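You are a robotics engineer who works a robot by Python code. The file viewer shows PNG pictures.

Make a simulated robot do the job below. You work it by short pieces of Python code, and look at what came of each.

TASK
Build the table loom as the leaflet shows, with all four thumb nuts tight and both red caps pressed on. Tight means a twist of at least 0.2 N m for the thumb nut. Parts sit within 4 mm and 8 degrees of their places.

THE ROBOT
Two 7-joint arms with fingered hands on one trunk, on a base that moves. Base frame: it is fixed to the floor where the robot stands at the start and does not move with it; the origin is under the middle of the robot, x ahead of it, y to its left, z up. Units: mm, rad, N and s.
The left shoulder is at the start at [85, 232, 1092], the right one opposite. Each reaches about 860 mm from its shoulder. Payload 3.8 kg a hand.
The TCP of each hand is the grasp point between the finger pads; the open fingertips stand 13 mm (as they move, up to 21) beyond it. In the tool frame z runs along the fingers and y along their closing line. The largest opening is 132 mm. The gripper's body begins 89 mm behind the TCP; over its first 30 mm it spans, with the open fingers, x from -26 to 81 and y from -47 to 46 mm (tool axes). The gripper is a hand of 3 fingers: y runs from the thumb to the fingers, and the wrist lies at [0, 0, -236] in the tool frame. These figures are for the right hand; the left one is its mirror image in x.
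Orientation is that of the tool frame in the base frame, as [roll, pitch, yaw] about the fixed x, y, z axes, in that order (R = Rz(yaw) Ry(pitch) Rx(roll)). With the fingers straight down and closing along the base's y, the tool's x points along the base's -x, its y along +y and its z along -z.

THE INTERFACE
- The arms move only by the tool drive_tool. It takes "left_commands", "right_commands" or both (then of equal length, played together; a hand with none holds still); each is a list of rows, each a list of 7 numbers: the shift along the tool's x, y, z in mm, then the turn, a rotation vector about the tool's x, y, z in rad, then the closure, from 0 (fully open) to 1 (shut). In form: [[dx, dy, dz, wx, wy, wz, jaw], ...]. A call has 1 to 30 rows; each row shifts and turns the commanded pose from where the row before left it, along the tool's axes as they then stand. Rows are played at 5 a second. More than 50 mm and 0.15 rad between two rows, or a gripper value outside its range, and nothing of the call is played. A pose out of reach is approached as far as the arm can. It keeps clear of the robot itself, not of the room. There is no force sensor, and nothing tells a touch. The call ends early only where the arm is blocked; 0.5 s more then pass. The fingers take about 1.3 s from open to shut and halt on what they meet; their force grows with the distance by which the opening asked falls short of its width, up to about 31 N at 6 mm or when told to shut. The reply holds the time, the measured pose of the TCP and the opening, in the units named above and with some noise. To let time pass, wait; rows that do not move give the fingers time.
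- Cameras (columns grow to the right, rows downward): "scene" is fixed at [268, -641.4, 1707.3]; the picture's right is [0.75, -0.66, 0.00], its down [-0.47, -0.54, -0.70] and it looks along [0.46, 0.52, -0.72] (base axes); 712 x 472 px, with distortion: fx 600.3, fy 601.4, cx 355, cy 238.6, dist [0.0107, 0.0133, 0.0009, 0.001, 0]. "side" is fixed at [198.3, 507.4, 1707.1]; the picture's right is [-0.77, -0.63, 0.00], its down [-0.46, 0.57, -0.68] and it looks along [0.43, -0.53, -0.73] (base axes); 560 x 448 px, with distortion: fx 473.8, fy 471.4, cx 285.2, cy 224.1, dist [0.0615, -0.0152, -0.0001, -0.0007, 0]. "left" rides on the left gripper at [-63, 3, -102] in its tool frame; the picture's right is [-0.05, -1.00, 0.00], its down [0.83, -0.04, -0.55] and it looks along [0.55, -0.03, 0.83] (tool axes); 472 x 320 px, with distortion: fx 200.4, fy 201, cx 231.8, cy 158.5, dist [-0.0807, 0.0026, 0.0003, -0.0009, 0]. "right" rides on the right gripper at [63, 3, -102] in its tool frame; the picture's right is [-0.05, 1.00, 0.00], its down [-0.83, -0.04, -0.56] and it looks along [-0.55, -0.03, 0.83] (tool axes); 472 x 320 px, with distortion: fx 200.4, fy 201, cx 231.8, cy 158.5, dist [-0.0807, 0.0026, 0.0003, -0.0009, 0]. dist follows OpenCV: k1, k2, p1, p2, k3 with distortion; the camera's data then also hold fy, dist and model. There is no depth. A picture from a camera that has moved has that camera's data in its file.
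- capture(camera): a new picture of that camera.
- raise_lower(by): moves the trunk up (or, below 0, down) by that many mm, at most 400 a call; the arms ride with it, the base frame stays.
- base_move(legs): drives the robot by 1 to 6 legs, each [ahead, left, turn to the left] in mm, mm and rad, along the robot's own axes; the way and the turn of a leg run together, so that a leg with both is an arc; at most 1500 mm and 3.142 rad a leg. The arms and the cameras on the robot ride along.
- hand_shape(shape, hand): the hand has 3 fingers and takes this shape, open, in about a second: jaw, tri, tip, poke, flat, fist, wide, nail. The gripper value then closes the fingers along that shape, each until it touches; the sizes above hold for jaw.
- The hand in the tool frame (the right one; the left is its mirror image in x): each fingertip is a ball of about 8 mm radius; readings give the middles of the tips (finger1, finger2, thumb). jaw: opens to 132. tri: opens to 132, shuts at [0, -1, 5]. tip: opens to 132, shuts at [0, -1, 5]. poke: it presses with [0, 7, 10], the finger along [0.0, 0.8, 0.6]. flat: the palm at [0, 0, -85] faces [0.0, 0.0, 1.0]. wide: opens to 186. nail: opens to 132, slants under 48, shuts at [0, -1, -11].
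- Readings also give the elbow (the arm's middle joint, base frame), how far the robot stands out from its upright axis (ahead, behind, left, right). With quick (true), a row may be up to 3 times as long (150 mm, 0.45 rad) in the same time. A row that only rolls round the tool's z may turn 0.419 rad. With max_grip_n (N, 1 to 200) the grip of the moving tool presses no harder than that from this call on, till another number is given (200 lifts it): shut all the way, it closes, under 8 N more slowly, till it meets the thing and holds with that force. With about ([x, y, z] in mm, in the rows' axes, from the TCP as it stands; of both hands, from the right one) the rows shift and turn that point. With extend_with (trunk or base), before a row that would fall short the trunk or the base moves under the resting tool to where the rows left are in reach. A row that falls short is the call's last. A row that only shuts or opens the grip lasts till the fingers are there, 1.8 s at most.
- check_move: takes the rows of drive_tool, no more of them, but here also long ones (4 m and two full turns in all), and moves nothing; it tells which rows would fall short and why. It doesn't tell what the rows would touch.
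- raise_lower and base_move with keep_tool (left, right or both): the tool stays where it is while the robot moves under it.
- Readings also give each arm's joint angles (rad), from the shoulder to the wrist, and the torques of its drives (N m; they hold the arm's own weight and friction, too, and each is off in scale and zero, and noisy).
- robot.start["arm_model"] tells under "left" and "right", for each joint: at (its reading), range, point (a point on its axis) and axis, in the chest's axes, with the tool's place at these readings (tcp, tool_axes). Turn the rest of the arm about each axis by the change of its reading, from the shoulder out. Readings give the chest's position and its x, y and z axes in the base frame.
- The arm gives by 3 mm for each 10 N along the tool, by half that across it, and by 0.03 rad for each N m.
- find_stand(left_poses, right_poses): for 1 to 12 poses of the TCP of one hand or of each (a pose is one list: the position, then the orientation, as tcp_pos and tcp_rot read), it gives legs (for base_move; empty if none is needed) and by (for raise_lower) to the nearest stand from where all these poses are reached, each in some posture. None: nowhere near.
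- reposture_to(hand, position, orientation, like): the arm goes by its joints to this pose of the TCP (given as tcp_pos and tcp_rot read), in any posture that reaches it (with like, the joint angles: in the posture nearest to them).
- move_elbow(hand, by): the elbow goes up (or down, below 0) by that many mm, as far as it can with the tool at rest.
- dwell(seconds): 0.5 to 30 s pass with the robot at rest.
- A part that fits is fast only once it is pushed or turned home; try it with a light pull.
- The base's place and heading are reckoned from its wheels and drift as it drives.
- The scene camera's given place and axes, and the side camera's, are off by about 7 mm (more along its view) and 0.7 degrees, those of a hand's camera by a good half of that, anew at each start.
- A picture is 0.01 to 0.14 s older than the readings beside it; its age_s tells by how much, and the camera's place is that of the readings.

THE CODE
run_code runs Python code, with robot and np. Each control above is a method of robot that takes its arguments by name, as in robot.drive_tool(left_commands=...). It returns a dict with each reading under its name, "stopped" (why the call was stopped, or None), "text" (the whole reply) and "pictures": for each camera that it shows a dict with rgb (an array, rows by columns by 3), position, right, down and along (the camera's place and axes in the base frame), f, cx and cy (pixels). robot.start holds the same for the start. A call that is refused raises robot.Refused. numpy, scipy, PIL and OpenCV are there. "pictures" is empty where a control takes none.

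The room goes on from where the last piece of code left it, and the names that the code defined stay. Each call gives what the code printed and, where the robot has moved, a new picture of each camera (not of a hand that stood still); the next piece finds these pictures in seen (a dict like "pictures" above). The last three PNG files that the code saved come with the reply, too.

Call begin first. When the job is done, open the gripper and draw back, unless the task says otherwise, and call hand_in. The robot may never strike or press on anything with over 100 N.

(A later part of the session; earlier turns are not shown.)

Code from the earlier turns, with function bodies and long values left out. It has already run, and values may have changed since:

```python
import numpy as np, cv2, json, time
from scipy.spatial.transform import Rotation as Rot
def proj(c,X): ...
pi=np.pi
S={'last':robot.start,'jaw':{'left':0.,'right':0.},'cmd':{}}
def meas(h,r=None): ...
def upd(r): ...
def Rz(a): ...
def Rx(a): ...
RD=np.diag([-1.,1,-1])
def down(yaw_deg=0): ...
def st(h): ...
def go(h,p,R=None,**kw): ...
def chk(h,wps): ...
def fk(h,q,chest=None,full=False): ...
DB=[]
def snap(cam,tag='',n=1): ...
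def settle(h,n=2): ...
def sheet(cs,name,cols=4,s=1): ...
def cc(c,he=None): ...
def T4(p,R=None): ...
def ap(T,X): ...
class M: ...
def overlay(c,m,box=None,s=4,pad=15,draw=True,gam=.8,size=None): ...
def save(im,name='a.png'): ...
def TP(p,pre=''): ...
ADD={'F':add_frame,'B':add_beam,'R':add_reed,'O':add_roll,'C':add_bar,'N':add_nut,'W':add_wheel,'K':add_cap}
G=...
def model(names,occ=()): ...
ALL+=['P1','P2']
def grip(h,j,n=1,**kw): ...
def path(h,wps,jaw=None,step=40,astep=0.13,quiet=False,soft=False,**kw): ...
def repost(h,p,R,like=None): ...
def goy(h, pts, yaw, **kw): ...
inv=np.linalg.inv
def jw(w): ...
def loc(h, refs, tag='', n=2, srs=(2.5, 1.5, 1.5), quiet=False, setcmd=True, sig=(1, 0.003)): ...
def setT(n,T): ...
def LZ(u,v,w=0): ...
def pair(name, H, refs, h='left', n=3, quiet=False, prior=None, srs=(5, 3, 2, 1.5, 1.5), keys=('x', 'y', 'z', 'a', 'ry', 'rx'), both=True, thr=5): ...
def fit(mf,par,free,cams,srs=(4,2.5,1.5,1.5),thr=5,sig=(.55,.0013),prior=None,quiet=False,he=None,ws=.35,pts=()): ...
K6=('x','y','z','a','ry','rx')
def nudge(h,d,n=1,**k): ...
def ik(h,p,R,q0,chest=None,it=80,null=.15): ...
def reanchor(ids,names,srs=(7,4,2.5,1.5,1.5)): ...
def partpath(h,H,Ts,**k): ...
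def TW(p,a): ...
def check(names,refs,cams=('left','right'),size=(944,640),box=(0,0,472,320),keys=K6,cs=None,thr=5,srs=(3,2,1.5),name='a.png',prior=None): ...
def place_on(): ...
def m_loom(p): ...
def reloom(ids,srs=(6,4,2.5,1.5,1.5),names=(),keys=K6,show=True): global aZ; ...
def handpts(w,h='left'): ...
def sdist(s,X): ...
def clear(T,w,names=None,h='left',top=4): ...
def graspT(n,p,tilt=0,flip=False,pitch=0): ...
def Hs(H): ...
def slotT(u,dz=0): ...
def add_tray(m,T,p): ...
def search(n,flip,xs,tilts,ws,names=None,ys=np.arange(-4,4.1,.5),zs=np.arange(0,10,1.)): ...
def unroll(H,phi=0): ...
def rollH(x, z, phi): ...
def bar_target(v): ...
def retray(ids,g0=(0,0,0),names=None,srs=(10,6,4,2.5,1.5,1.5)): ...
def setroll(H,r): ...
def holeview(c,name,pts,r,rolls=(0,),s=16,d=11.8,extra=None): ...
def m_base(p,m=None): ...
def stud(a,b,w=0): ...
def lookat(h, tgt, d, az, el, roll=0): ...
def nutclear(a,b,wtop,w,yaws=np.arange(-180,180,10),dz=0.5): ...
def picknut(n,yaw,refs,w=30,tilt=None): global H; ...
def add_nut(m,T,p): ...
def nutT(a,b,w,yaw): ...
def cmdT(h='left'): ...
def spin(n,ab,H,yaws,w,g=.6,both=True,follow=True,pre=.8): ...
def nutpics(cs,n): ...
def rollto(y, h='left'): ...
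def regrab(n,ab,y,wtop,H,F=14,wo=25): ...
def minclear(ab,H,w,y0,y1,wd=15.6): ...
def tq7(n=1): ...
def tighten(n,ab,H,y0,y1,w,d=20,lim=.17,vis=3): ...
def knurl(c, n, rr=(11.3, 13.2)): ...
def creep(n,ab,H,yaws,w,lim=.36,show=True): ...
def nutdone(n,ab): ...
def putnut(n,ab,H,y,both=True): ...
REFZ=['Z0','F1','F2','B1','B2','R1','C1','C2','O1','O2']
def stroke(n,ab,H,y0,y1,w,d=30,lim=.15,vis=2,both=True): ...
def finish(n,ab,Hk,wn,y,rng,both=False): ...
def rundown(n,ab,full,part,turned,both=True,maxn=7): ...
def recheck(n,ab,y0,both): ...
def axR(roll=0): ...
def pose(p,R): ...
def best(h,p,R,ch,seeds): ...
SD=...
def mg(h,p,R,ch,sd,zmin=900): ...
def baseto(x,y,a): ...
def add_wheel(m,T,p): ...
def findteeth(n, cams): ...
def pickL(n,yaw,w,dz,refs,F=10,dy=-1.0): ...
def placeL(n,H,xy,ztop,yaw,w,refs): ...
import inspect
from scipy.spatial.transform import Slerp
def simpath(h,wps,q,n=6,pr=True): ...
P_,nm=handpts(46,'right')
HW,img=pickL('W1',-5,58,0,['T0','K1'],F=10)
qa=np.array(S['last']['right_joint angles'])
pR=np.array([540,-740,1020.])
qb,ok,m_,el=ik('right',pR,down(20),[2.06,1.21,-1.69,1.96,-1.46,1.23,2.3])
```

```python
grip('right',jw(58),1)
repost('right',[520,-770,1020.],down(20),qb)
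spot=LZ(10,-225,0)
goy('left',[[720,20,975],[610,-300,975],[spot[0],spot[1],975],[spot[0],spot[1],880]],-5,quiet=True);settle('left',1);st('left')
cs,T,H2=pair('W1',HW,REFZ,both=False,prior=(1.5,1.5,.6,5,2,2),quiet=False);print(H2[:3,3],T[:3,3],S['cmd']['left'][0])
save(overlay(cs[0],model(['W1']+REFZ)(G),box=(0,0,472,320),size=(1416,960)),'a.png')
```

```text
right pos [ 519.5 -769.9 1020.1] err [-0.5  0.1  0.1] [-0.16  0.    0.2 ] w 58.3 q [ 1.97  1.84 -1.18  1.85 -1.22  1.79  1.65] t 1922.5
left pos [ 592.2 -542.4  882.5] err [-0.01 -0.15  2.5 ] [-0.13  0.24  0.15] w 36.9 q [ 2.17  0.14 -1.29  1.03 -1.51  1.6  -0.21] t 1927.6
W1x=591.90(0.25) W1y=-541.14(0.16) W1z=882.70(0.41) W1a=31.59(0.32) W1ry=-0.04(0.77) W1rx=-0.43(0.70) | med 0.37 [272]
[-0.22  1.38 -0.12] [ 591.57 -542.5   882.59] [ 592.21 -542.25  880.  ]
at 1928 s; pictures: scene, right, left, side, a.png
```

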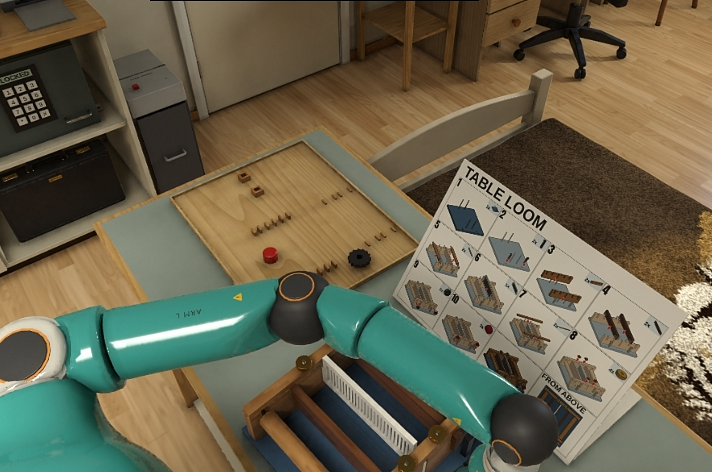

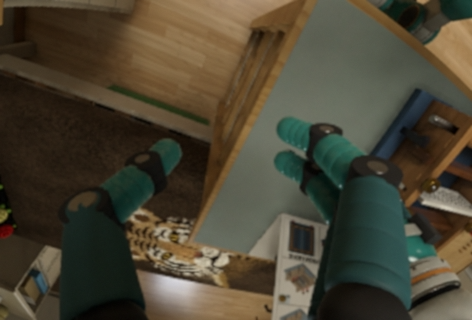

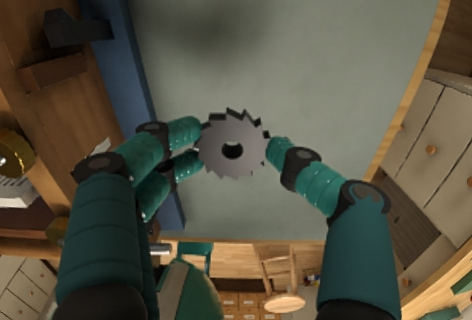

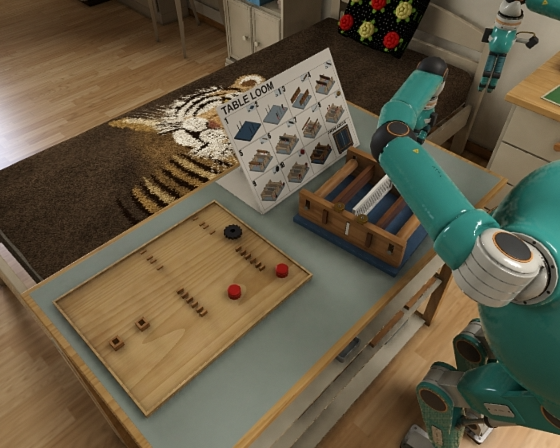

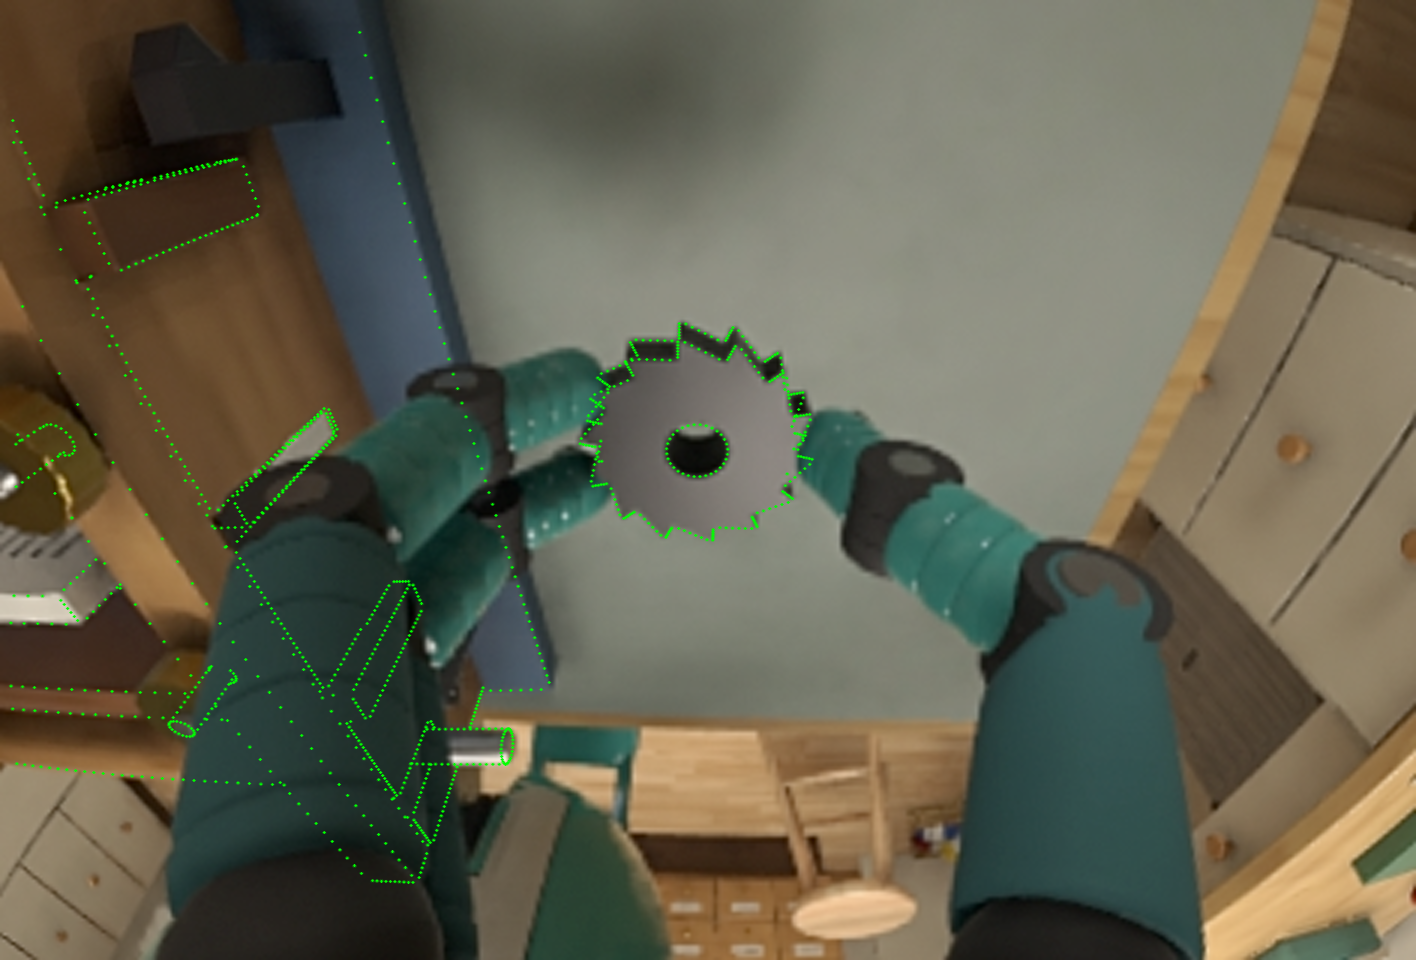

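```python
img=placeL('W1',H2,spot[:2],820.7,-5,58,REFZ)
save(img,'a.png')
```

```text
tq 17.49 17.39 [ 1.03 -3.69  3.22]
W1 on base [  11.47 -227.73    1.7 ] [30.24  0.    0.  ]
W1 [ 593.72 -544.96  820.7 ]
at 1934 s; pictures: scene, left, side, a.png
```

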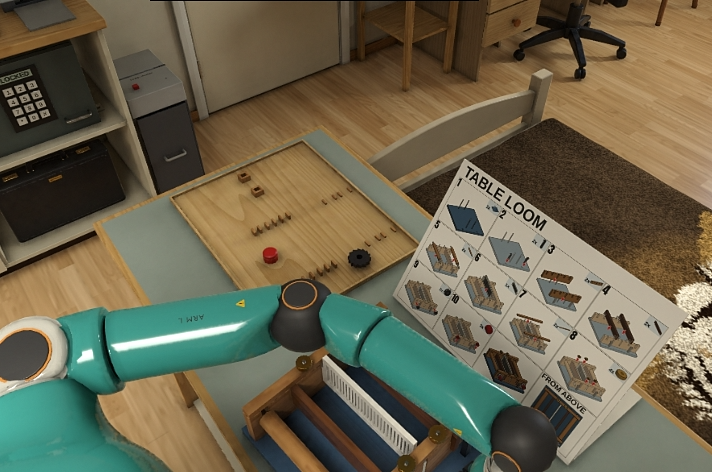

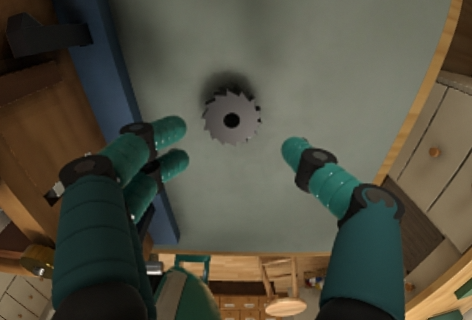

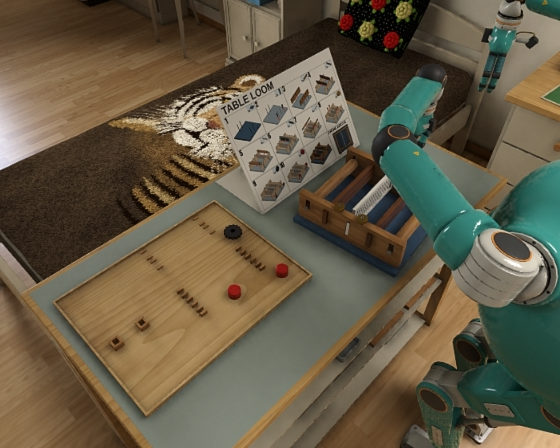

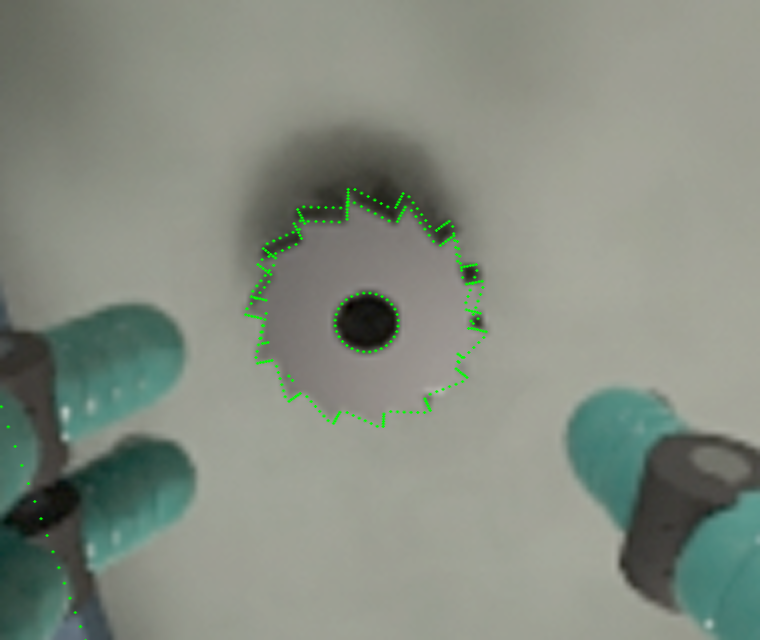

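```python
goy('left',[[spot[0],spot[1],975],[600,-330,990]],60,jaw=0,quiet=True);st('left')
pw=TP(G,'W1')[:3,3]
goy('right',[[560,-620,990],pw+[0,0,70]],20,quiet=True);settle('right',1);st('right')
c,T=loc('right',REFZ+['W1'],srs=(5,3,2,1.5),setcmd=False)
save(overlay(c,model(['W1']+REFZ)(G),box=(0,0,472,320),size=(1416,960)),'a.png')
Tt=TW(pw,20)@T4([0,-1,0],down(0));print(clear(Tt,58,h='right'))
```

```text
left pos [ 602.2 -331.7  992.1] err [ 2.2 -1.7  2.1] [-0.07  0.21 -0.09] w 131.0 q [ 2.19  0.83 -1.19  1.7  -1.29  1.74  0.97] t 1936.7
right pos [ 592.3 -544.   890.7] err [-1.42  0.96 -0.  ] [-0.03 -0.01  0.14] w 58.3 q [ 1.96  1.24 -1.29  1.96 -1.41  1.55  2.28] t 1939.2
 | med 0.45 [415]
vis [ 592.42 -543.48  890.54] -cmd [-1.3   1.48 -0.16] [-0.26 -0.24  0.36] -meas [ 0.12  0.52 -0.16]
[(0.4, 'floor', ''), (10.4, 'W1', 'finger'), (10.5, 'W1', 'thumb'), (19.5, 'Z0', 'finger')]
at 1939 s; pictures: scene, right, left, side, a.png
```

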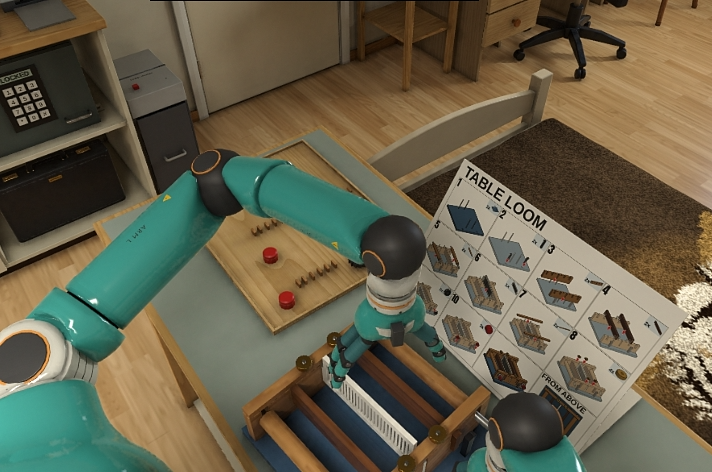

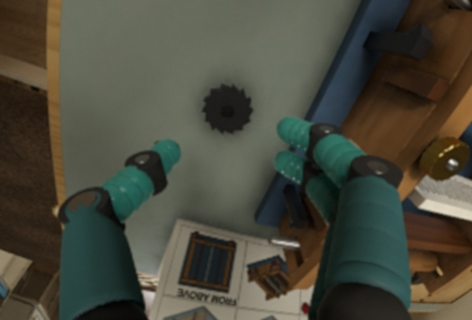

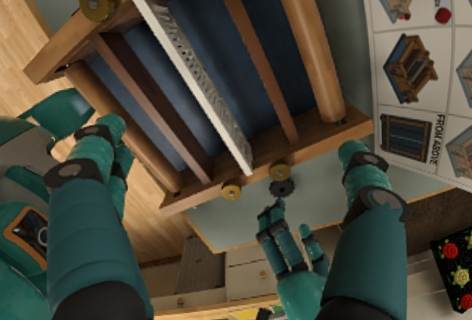

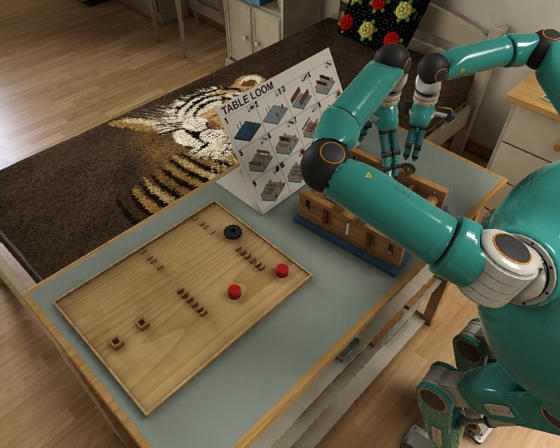

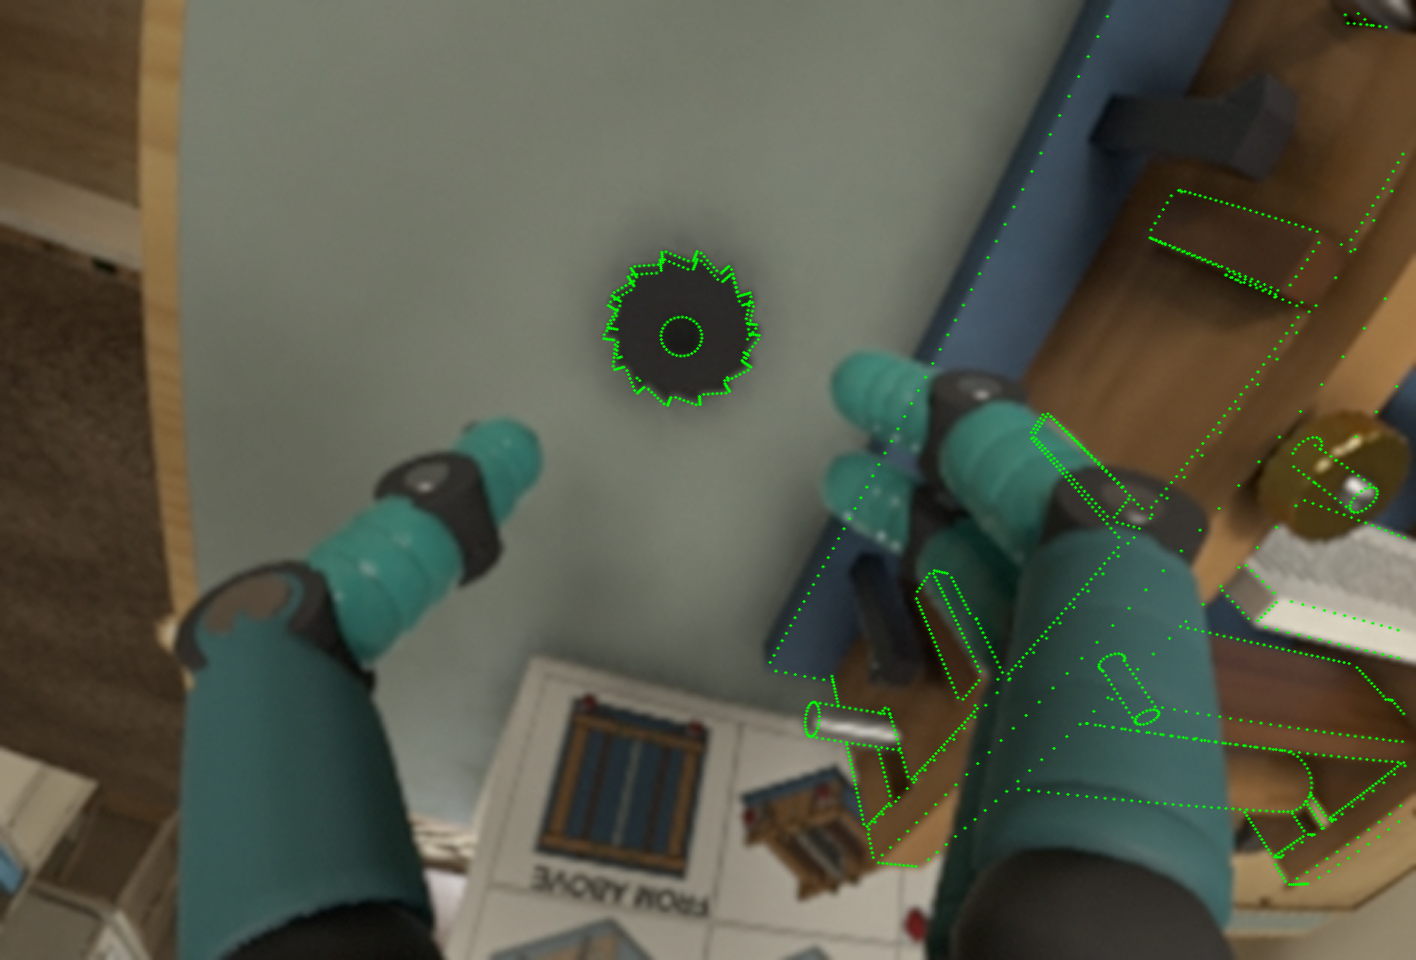

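```python
def approachP(h,p,R,refs,zs,step=8):
    # position corrections only
    for z in zs:
        go(h,np.array(p)+[0,0,z],R,step=step,quiet=True);settle(h,1)
        pc,Rc=S['cmd'][h];c,T=loc(h,refs,quiet=True,setcmd=False);e=T[:3,3]-pc
        print(z,'off',e,np.degrees(Rot.from_matrix(T[:3,:3]@Rc.T).as_rotvec()),'meas',meas(h)[0]-pc);S['cmd'][h]=(pc+(1 if z==zs[0] else .6)*e,Rc)
def pickR(n,yaw,w,dz,F=15,dy=-1.0):
    h='right';Tt=TW(TP(G,n)[:3,3],yaw)@T4([0,dy,dz],down(0))
    goy(h,[Tt[:3,3]+[0,0,50]],yaw,jaw=jw(w),quiet=True)
    approachP(h,Tt[:3,3],Tt[:3,:3],REFZ+[n],[25,12,4])
    go(h,Tt[:3,3],Tt[:3,:3],step=3,quiet=True);settle(h,1)
    c0,T=loc(h,REFZ+[n],setcmd=False,quiet=True);H=inv(T)@TP(G,n);print('before',H[:3,3],meas(h)[0])
    grip(h,1,1,max_grip_n=5);grip(h,1,1,max_grip_n=F);print(S['last']['right_gripper_width'],S['last']['right_fingertips'])
    ALL.remove(n)
    nudge(h,[0,0,24],4);settle(h,1)
    cs,T,H2=pair(n,H,REFZ,h=h,both=False,prior=(1.5,1.5,.6,5 if n[0]=='W' else .01,1.5,1.5),quiet=True);print('held',H2[:3,3],G[n+'ry'],G[n+'rx'])
    return H2,overlay(cs[0],model([n]+REFZ)(G),box=(140,70,330,230),size=(760,640),gam=.6)
HR,img=pickR('W1',20,58,0);save(img,'a.png')
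```

```text
NOTE ['right hand out of reach, approached as far as the arm can: row 13 (row 13: joint 7 at its end (1 is at the shoulder); short by 1.0 mm and 0.105 rad)']
STOPPED None
right pos [ 593.7 -546.5  874.8] err [0. 0. 0.] [0. 0. 0.] w 58.3 q [ 1.69  1.17 -1.    1.95 -1.55  1.69 -3.01] t 1948.7
Traceback (most recent call last):
  File "code204", line 18, in <module>
    HR,img=pickR('W1',20,58,0);save(img,'a.png')
           ~~~~~^^^^^^^^^^^^^^
  File "code204", line 9, in pickR
    goy(h,[Tt[:3,3]+[0,0,50]],yaw,jaw=jw(w),quiet=True)
    ~~~^^^^^^^^^^^^^^^^^^^^^^^^^^^^^^^^^^^^^^^^^^^^^^^^
  File "code29", line 14, in goy
    return path(h,w,**kw)
  File "code28", line 8, in path
    if S['bad'] and not soft: raise Short(h)
                              ^^^^^^^^^^^^^^
Short: right
at 1949 s; pictures: scene, right, side
```

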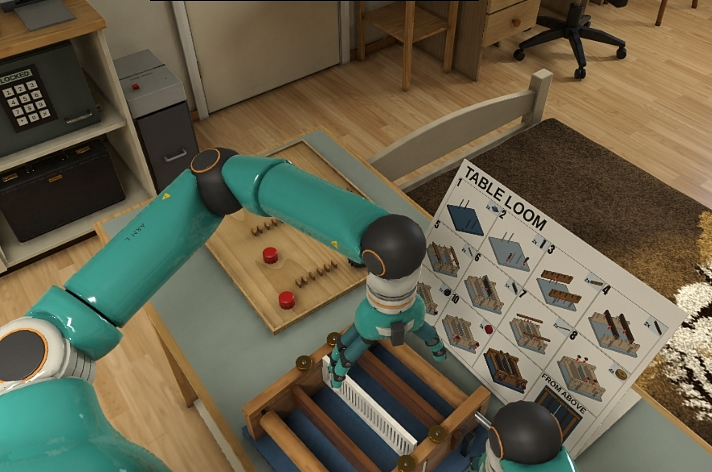

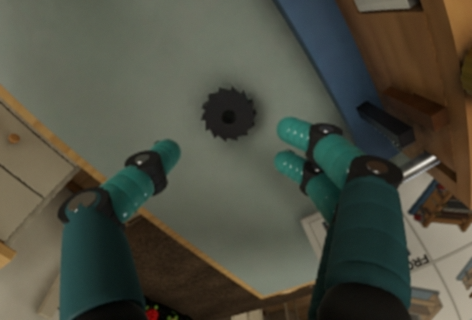

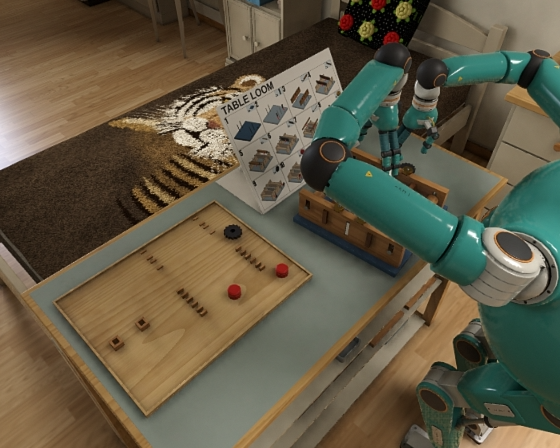

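```python
def curyaw(h):
    R=S['cmd'][h][1]@RD.T;y=np.degrees(np.arctan2(R[1,0],R[0,0]))
    if h=='left': return (y+190)%360-190
    return (y+30)%360-30      # right arm in its present posture: about -20 .. 325
print(curyaw('right'),curyaw('left'))
goy('right',[pw+[0,0,80]],20,quiet=True);st('right')
```

```text
323.64051923929736 60.00000000000003
right pos [ 593.5 -546.3  901.1] err [-0.22 -1.34  0.4 ] [0.01 0.25 0.2 ] w 58.3 q [ 1.81  1.2  -1.07  1.94 -1.46  1.69  2.28] t 1958.2
at 1958 s; pictures: scene, right, side
```

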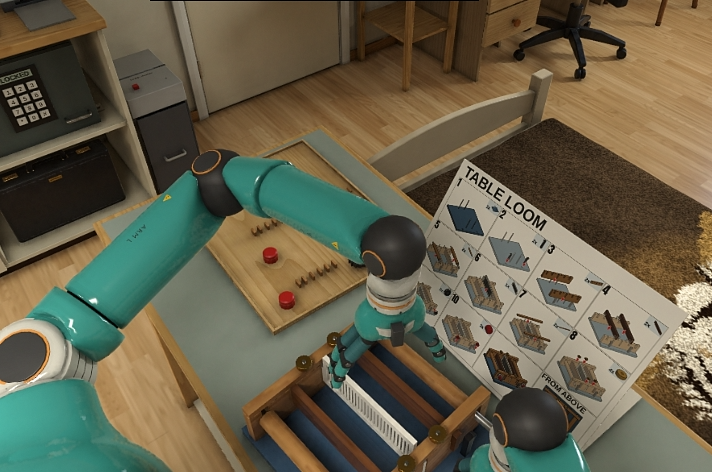

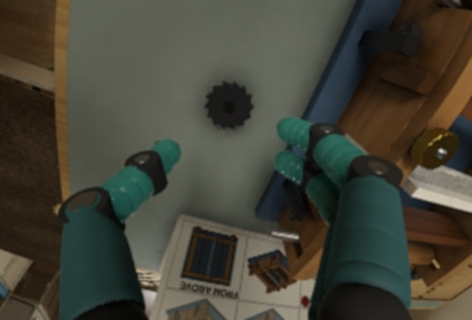

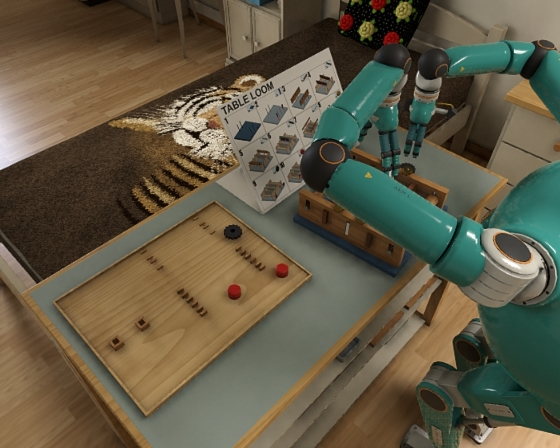

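```python
def curyaw(h):
    R=S['cmd'][h][1];y=np.degrees(np.arctan2(-R[1,0],-R[0,0]));q=S['last'][h+'_joint angles'][6]
    g=np.degrees(q+.4) if h=='left' else 150-np.degrees(q)
    return y+360*round((g-y)/360)
print(curyaw('right'),curyaw('left'))
HR,img=pickR('W1',20,58,0);save(img,'a.png')
```

```text
20.000000000000004 60.00000000000002
25 off [-0.1  -0.42 -1.4 ] [-0.34  0.24  0.42] meas [ 0.23 -1.1  -1.  ]
12 off [0.43 0.21 0.2 ] [-0.34  0.23  0.42] meas [-1.07  0.3   0.5 ]
4 off [ 0.09  0.21 -0.22] [-0.4   0.17  0.47] meas [-1.47 -0.7  -0.2 ]
before [0.17 0.84 1.72] [ 594.7 -547.1  821.2]
37.6 [[12.2, 27.3, 4.8], [-12.0, 27.1, 5.3], [-0.6, -26.9, 3.4]]
held [-0.16  1.72  1.73] 0.842604572997061 0.4394380350676622
at 1967 s; pictures: scene, right, side, a.png
```

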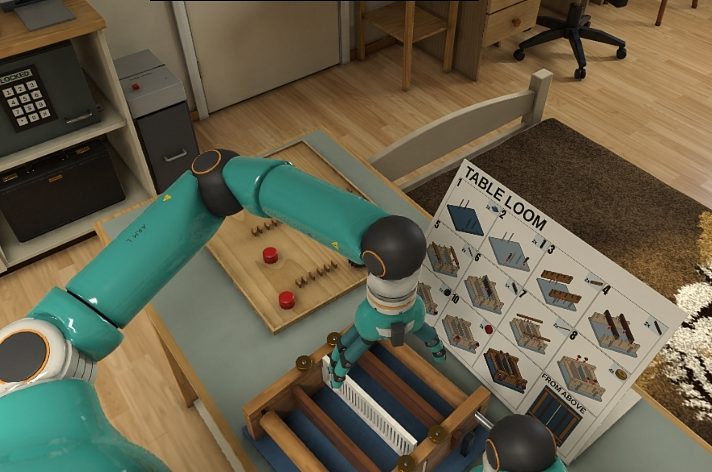

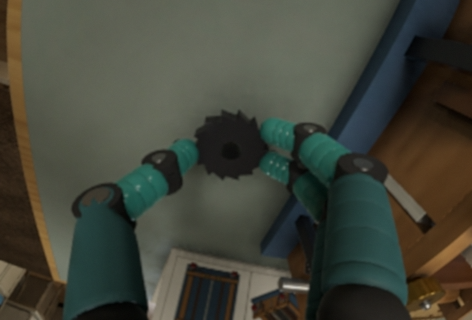

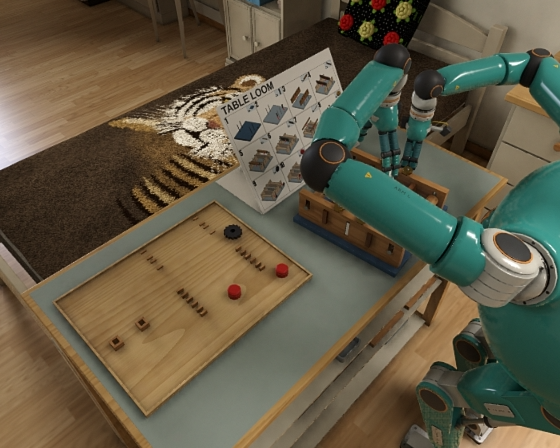

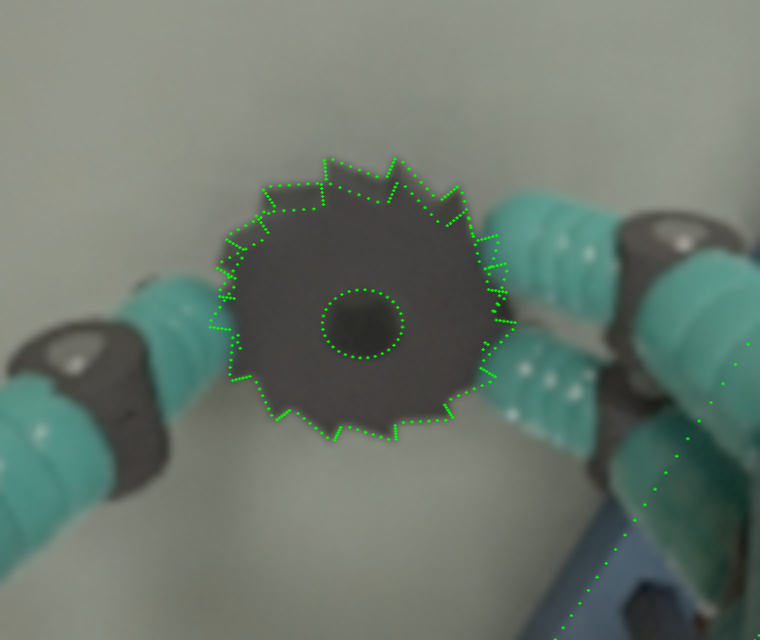

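```python
go('right',LZ(10,-235,150),down(20),quiet=True);st('right')
print(simpath('right',[(LZ(10,-235,150),down(20)),(LZ(10,-235,150),axR())],np.array(S['last']['right_joint angles']),n=12))
chk('right',[(LZ(10,-235,150),axR())]);
```

```text
right pos [ 592.7 -554.   971.5] err [ 0.33 -1.75  2.5 ] [-0.01  0.3   0.32] w 37.6 q [ 1.93  1.23 -1.    1.87 -1.34  1.81  2.26] t 1968.0
[ 592. -552.  969.] [ 1.62  1.53 -1.51  1.61  0.25  1.27  2.68] True 0.33 [ 332. -853. 1094.]
(True, np.float64(0.23), array([ 1.62,  1.53, -1.51,  1.61,  0.25,  1.27,  2.68]))
every row is in reach
right fingertips at the last pose, as now bent (base frame): [[619.0, -547.0, 981.0], [619.0, -547.0, 957.0], [565.0, -549.0, 970.0]]
at 1968 s; pictures: scene, right, side
```

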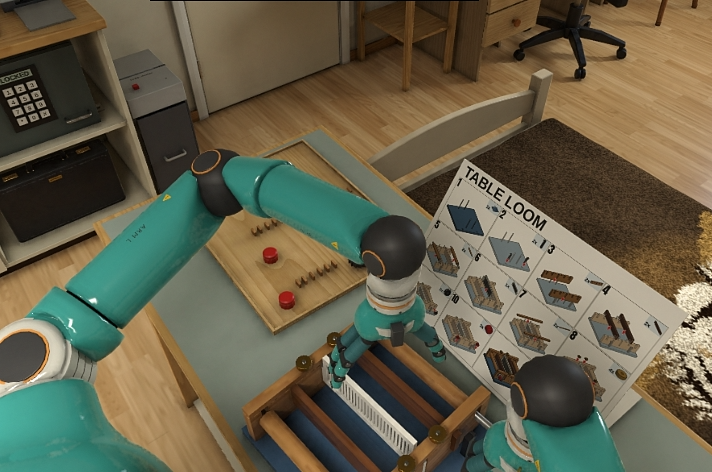

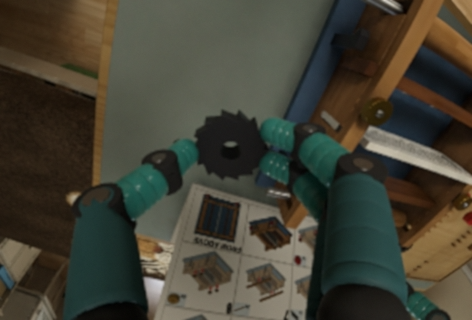

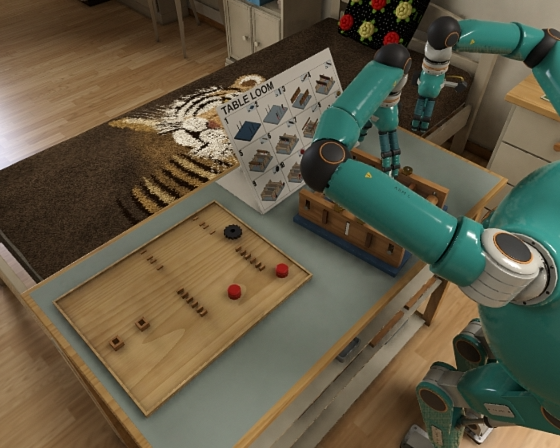

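```python
go('right',LZ(10,-235,150),axR(),quiet=True,astep=.1);settle('right',1);st('right');print(S['last']['right_elbow'])
pW=LZ(10,-235,150)
p,R=lookat('left',pW+[0,15,0],165,-90,50);print(p,R.round(2));print(ik('left',p,R,S['last']['left_joint angles']))
P_,nm=handpts(131,'left');X=ap(T4(p,R),P_[:,:3]);P2,nm2=handpts(46,'right');X2=ap(cmdT('right'),P2[:,:3])
def handgap(Tl,wl,Tr,wr):
    A,na=handpts(wl,'left');B,nb=handpts(wr,'right');XA=ap(Tl,A[:,:3]);XB=ap(Tr,B[:,:3])
    D=np.linalg.norm(XA[:,None]-XB[None],axis=2)-A[:,3,None]-B[None,:,3];i,j=np.unravel_index(D.argmin(),D.shape);return round(float(D[i,j]),1),na[i],nb[j]
print(handgap(T4(p,R),131,cmdT('right'),46),clear(T4(p,R),131))
```

```text
right pos [ 591.9 -552.4  969.3] err [-0.47 -0.15  0.3 ] [-0.1   0.02  0.12] w 37.3 q [ 1.19  1.46 -0.91  1.61  0.02  1.24  2.89] t 1973.4
[315.5, -860.9, 1041.8]
[ 593.79 -504.9   999.9 ] [[-0.04 -1.    0.  ]
 [-0.99  0.04 -0.11]
 [ 0.11 -0.01 -0.99]]
(array([ 2.44,  0.41, -1.42,  1.21, -1.16,  1.52,  1.39]), True, np.float64(0.4883026776689645), array([ 526.55, -189.53, 1207.31]))
(42.6, 'finger', 'thumb') [(88.7, 'N3', 'finger'), (92.7, 'Z0', 'finger'), (98.4, 'C2', 'finger'), (105.3, 'B1', 'finger')]
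at 1973 s; pictures: scene, right, side
```

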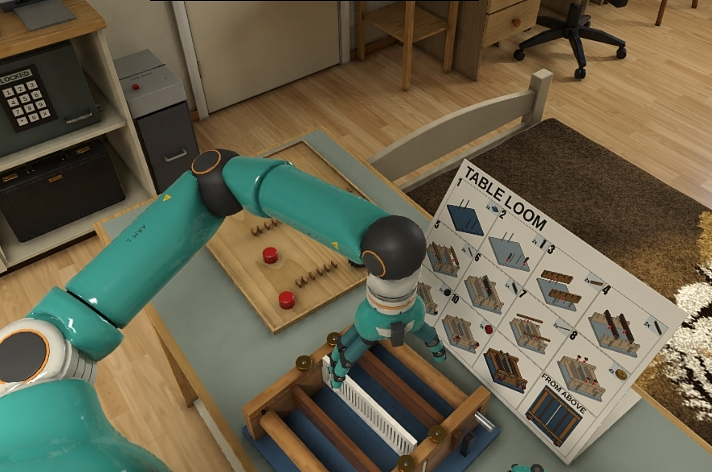

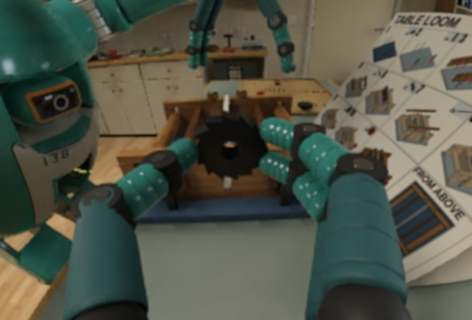

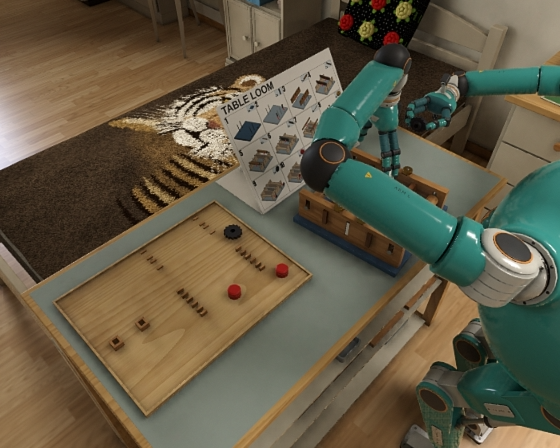

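```python
r=upd(robot.move_elbow(hand='right',by=50));st('right');print(S['last']['right_elbow'])
idsW=[]
for az,el,d in((-90,50,150),(-90,25,160),(-130,35,160)):
    p,R=lookat('left',pW+[0,15,0],d,az,el);o=ik('left',p,R,S['last']['left_joint angles'])
    g=handgap(T4(p,R),131,cmdT('right'),46);cl=clear(T4(p,R),131,top=1);print(az,el,p,o[1:3],g,cl)
    if not(o[1] and o[2]>.1 and g[0]>15 and cl[0][0]>20): continue
    go('left',p,R,quiet=True);settle('left',1);idsW.append(snap('left','W',3)['id'])
def crop(c,X,half=60,size=640,gam=.6):
    uv=proj(c,[X])[0];x,y=int(uv[0]),int(uv[1]);im=cv2.getRectSubPix(c['rgb'].astype(np.float32),(2*half,2*half),(x,y))
    im=cv2.resize(im,(size,size),interpolation=cv2.INTER_CUBIC);return (255*(np.clip(im,0,255)/255)**gam).astype(np.uint8)
sheet([crop(cc(DB[i]),pW+[0,10,0],50) for i in idsW],'a.png',3)
```

```text
right pos [ 592.3 -551.9  969.9] err [-0.07  0.35  0.9 ] [-0.16 -0.03  0.16] w 37.3 q [ 1.59  1.53 -1.47  1.62  0.23  1.26  2.69] t 1974.8
[329.9, -854.8, 1093.0]
-90 50 [ 593.79 -514.54  988.41] (True, np.float64(0.5014086000290696)) (33.0, 'finger', 'thumb') [(85.5, 'N3', 'finger')]
-90 25 [ 593.79 -499.4   981.22] (True, np.float64(0.8280103572196114)) (40.8, 'finger', 'thumb') [(69.3, 'N3', 'finger')]
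-130 35 [ 616.05 -511.23  987.61] (True, np.float64(0.5077970154291715)) (12.5, 'thumb', 'finger') [(58.8, 'N3', 'finger')]
at 1978 s; pictures: scene, right, left, side, a.png
```

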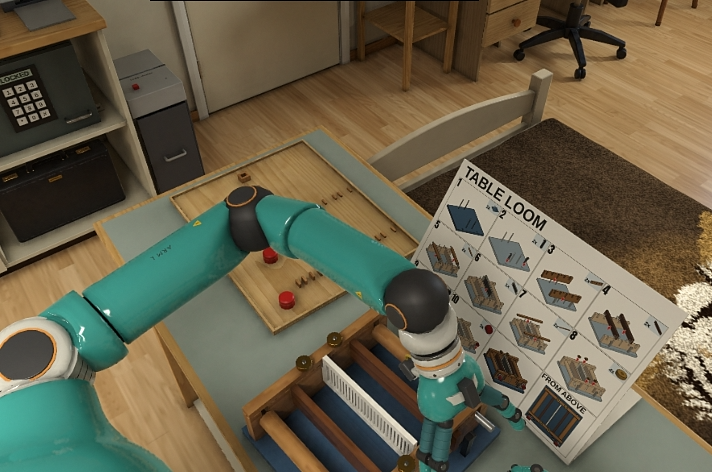

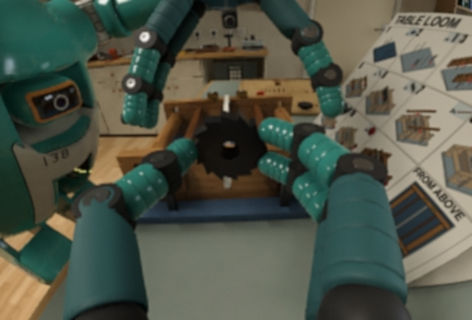

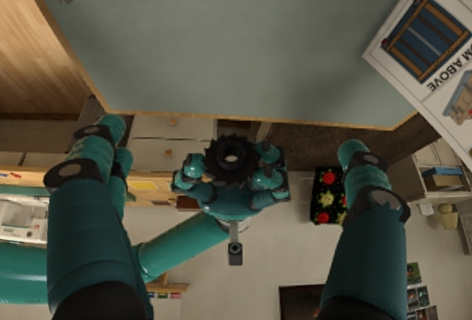

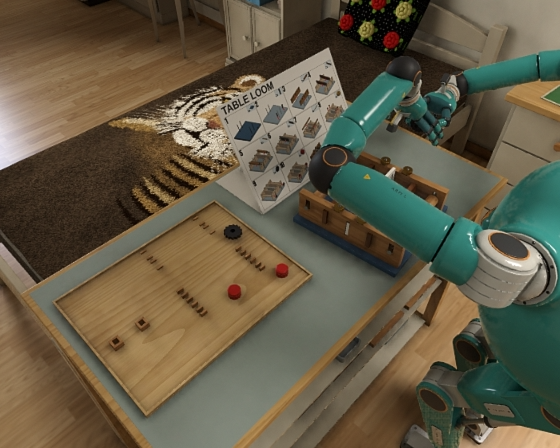

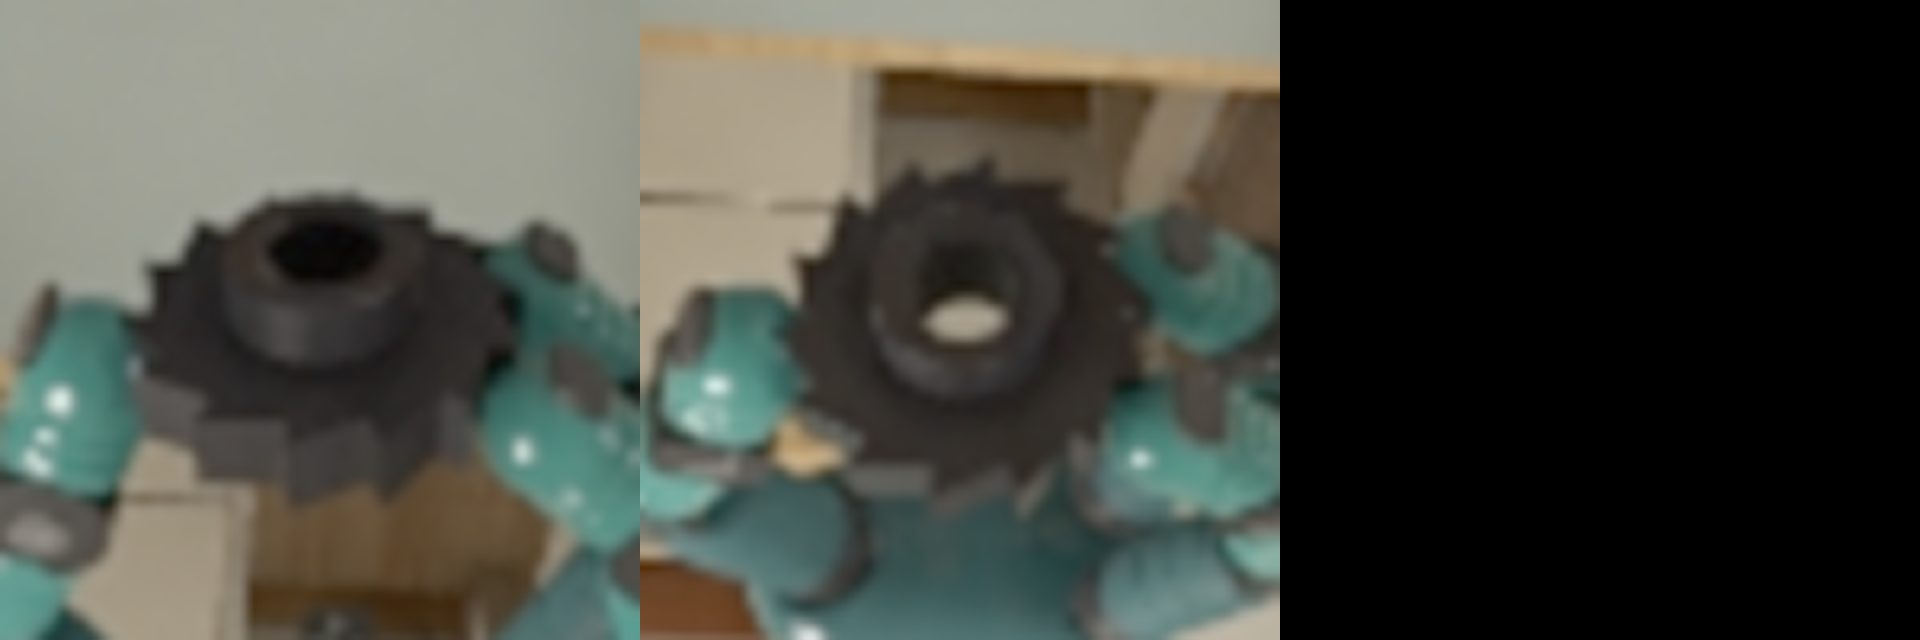

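```python
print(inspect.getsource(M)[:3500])
RX=T4([0,0,0],Rx(pi/2))
def add_wheelV(m,T,p):
    T=T@RX;P_=[]
    for k in range(14):
        a=2*pi*k/14;b=a+np.radians(p['wd']);P_+=[(p['wt']*np.cos(a),p['wt']*np.sin(a)),(p['w0r']*np.cos(b),p['w0r']*np.sin(b))]
    for z in(0,-p['wh']): m.poly(T,[(x,y,z) for x,y in P_],n=2)
    m.circ(T,(0,0,0),(0,0,1),p['wr'],12,w=1)
    m.circ(T,(0,0,-p['wH']),(0,0,1),p['wr2'],16,w=1)
    m.cyl(T,(0,0,-p['wh']),(0,0,-p['wH']),p['whr'],n=4,ends=(0,1),nc=24)
    m.s.append(('cyl',ap(T,[0,0,-p['wh']]),ap(T,[0,0,0]),p['w0r']-.3))
ADD['V']=add_wheelV;G['wr2']=7.;G['whr']=12.
def toV(T):
    # wheel pose -> pose with the axis along y and the smallest tooth phase
    o=[T@T4([0,0,0],Rz(2*pi*k/14))@inv(RX) for k in range(14)];return min(o,key=lambda A:Rot.from_matrix(A[:3,:3]).magnitude())
p,R=meas('right');setT('V1',toV(T4(p,R)@HR));print({k:round(G['V1'+k],2) for k in K6})
for az,el,d in((-90,85,165),(180,70,200)):
    p,R=lookat('left',pW+[0,15,0],d,az,el);o=ik('left',p,R,S['last']['left_joint angles'])
    g=handgap(T4(p,R),131,cmdT('right'),46);cl=clear(T4(p,R),131,top=1);print(az,el,p,o[1:3],g,cl)
```

```text
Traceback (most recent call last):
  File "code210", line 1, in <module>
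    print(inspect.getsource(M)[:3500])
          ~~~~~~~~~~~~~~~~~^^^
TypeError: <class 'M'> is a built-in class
at 1978 s; pictures: none, as the robot has not moved
```

```python
RX=T4([0,0,0],Rx(pi/2))
def add_wheelV(m,T,p):
    T=T@RX;P_=[]
    for k in range(14):
        a=2*pi*k/14;b=a+np.radians(p['wd']);P_+=[(p['wt']*np.cos(a),p['wt']*np.sin(a)),(p['w0r']*np.cos(b),p['w0r']*np.sin(b))]
    for z in(0,-p['wh']): m.poly(T,[(x,y,z) for x,y in P_],n=2)
    m.circ(T,(0,0,0),(0,0,1),p['wr'],12,w=1)
    m.circ(T,(0,0,-p['wH']),(0,0,1),p['wr2'],16,w=1)
    m.cyl(T,(0,0,-p['wh']),(0,0,-p['wH']),p['whr'],n=4,ends=(0,1),nc=24)
    m.s.append(('cyl',ap(T,[0,0,-p['wh']]),ap(T,[0,0,0]),p['w0r']-.3))
ADD['V']=add_wheelV;G['wr2']=7.;G['whr']=12.
def toV(T):
    # wheel pose -> pose with the axis along y and the smallest tooth phase
    o=[T@T4([0,0,0],Rz(2*pi*k/14))@inv(RX) for k in range(14)];return min(o,key=lambda A:Rot.from_matrix(A[:3,:3]).magnitude())
p,R=meas('right');setT('V1',toV(T4(p,R)@HR));print({k:round(G['V1'+k],2) for k in K6})
for az,el,d in((-90,85,165),(-90,75,165),(180,70,200)):
    p,R=lookat('left',pW+[0,15,0],d,az,el);o=ik('left',p,R,S['last']['left_joint angles'])
    g=handgap(T4(p,R),131,cmdT('right'),46);cl=clear(T4(p,R),131,top=1);print(az,el,p,o[1:3],g,cl)
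```

```text
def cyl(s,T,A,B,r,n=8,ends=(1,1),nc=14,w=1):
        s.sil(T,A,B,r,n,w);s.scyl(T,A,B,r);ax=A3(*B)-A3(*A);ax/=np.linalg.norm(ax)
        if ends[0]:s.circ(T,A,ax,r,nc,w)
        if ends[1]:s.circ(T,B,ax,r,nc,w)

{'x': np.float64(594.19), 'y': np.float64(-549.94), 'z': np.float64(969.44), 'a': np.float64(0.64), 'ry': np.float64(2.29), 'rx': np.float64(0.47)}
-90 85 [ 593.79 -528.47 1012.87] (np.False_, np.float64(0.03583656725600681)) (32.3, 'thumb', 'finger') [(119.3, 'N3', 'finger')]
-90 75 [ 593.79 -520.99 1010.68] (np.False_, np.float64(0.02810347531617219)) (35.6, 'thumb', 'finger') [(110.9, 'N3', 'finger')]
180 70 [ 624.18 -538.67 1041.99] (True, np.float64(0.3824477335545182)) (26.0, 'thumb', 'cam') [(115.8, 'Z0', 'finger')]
at 1978 s; pictures: none, as the robot has not moved
```

```python
def pathgap(wps,h='left',n=8):
    o='right' if h=='left' else 'left';wl=S['last']['left_gripper_width']+6;wr=S['last']['right_gripper_width']+8
    W=[S['cmd'][h]]+list(wps);g=[];c=[]
    for (p0,R0),(p1,R1) in zip(W[:-1],W[1:]):
        sl=Slerp([0,1],Rot.from_matrix([R0,R1]))
        for t in np.linspace(0,1,n+1)[1:]:
            T=T4((1-t)*np.array(p0)+t*np.array(p1),sl(t).as_matrix())
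            g.append(handgap(T,min(wl,131),cmdT(o),min(wr,131)) if h=='left' else handgap(cmdT(o),min(wl,131),T,min(wr,131)))
            c.append([x for x in clear(T,min(wl if h=='left' else wr,131),h=h,top=3) if x[1]!='floor'][0])
    return min(g),min(c)
def safego(p,R,lift=50,gmin=12,cmin=8,h='left'):
    p0,R0=S['cmd'][h]
    for lf in(0,lift,2*lift):
        z=max(p0[2],p[2])+lf;w=[(p,R)] if lf==0 else [([p0[0],p0[1],z],R0),([p[0],p[1],z],R),(p,R)]
        g,c=pathgap(w,h)
        if g[0]>=gmin and c[0]>=cmin:
            path(h,w,quiet=True);settle(h,1);return True
    print('no safe way',g,c);return False
p,R=lookat('left',pW+[0,15,0],200,180,70)
if safego(p,R): idsW.append(snap('left','W',3)['id'])
cr=snap('right','W',3)
cs=[{**cc(DB[i]),'sig':(1,.002)} for i in idsW]+[{**cc(cr),'sig':(.5,.002)}]
dims=['wh','wH','whr','wr2']
p,cs=fit(model(['V1']),G,['V1'+k for k in K6]+dims,cs,srs=(4,2.5,1.5,1.2),thr=3,prior={**{'V1'+k:3 for k in K6},**{d:1.5 for d in dims}});print(p.pop('_dx').reshape(-1,6).round(2))
def ovc(c,m,X,half=50,size=480,gam=.55):
    uv=proj(c,[X])[0];x,y=int(np.clip(uv[0],half,472-half)),int(np.clip(uv[1],half,320-half));return overlay(c,m,box=(x-half,y-half,x+half,y+half),size=(size,size),gam=gam)
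sheet([ovc(c,model(['V1'])(p),pW+[0,10,0],size=640) for c in cs],'a.png',2)
```

```text
V1x=592.96(0.42) V1y=-548.68(0.50) V1z=969.26(0.48) V1a=0.41(0.34) V1ry=3.09(0.21) V1rx=-0.36(0.38) wh=10.09(0.19) wH=17.91(0.21) whr=11.32(0.11) wr2=6.49(0.17) | med 0.2 [99, 95, 49, 64]
[[ 0.31  0.41 -0.08  0.04 -0.04  0.  ]
 [ 0.41  0.27 -0.52  0.05  0.01  0.02]
 [ 0.59 -0.57 -0.25 -0.05 -0.05  0.03]
 [-0.29 -0.06  0.22  0.01  0.03  0.05]]
at 1982 s; pictures: scene, left, side, a.png
```

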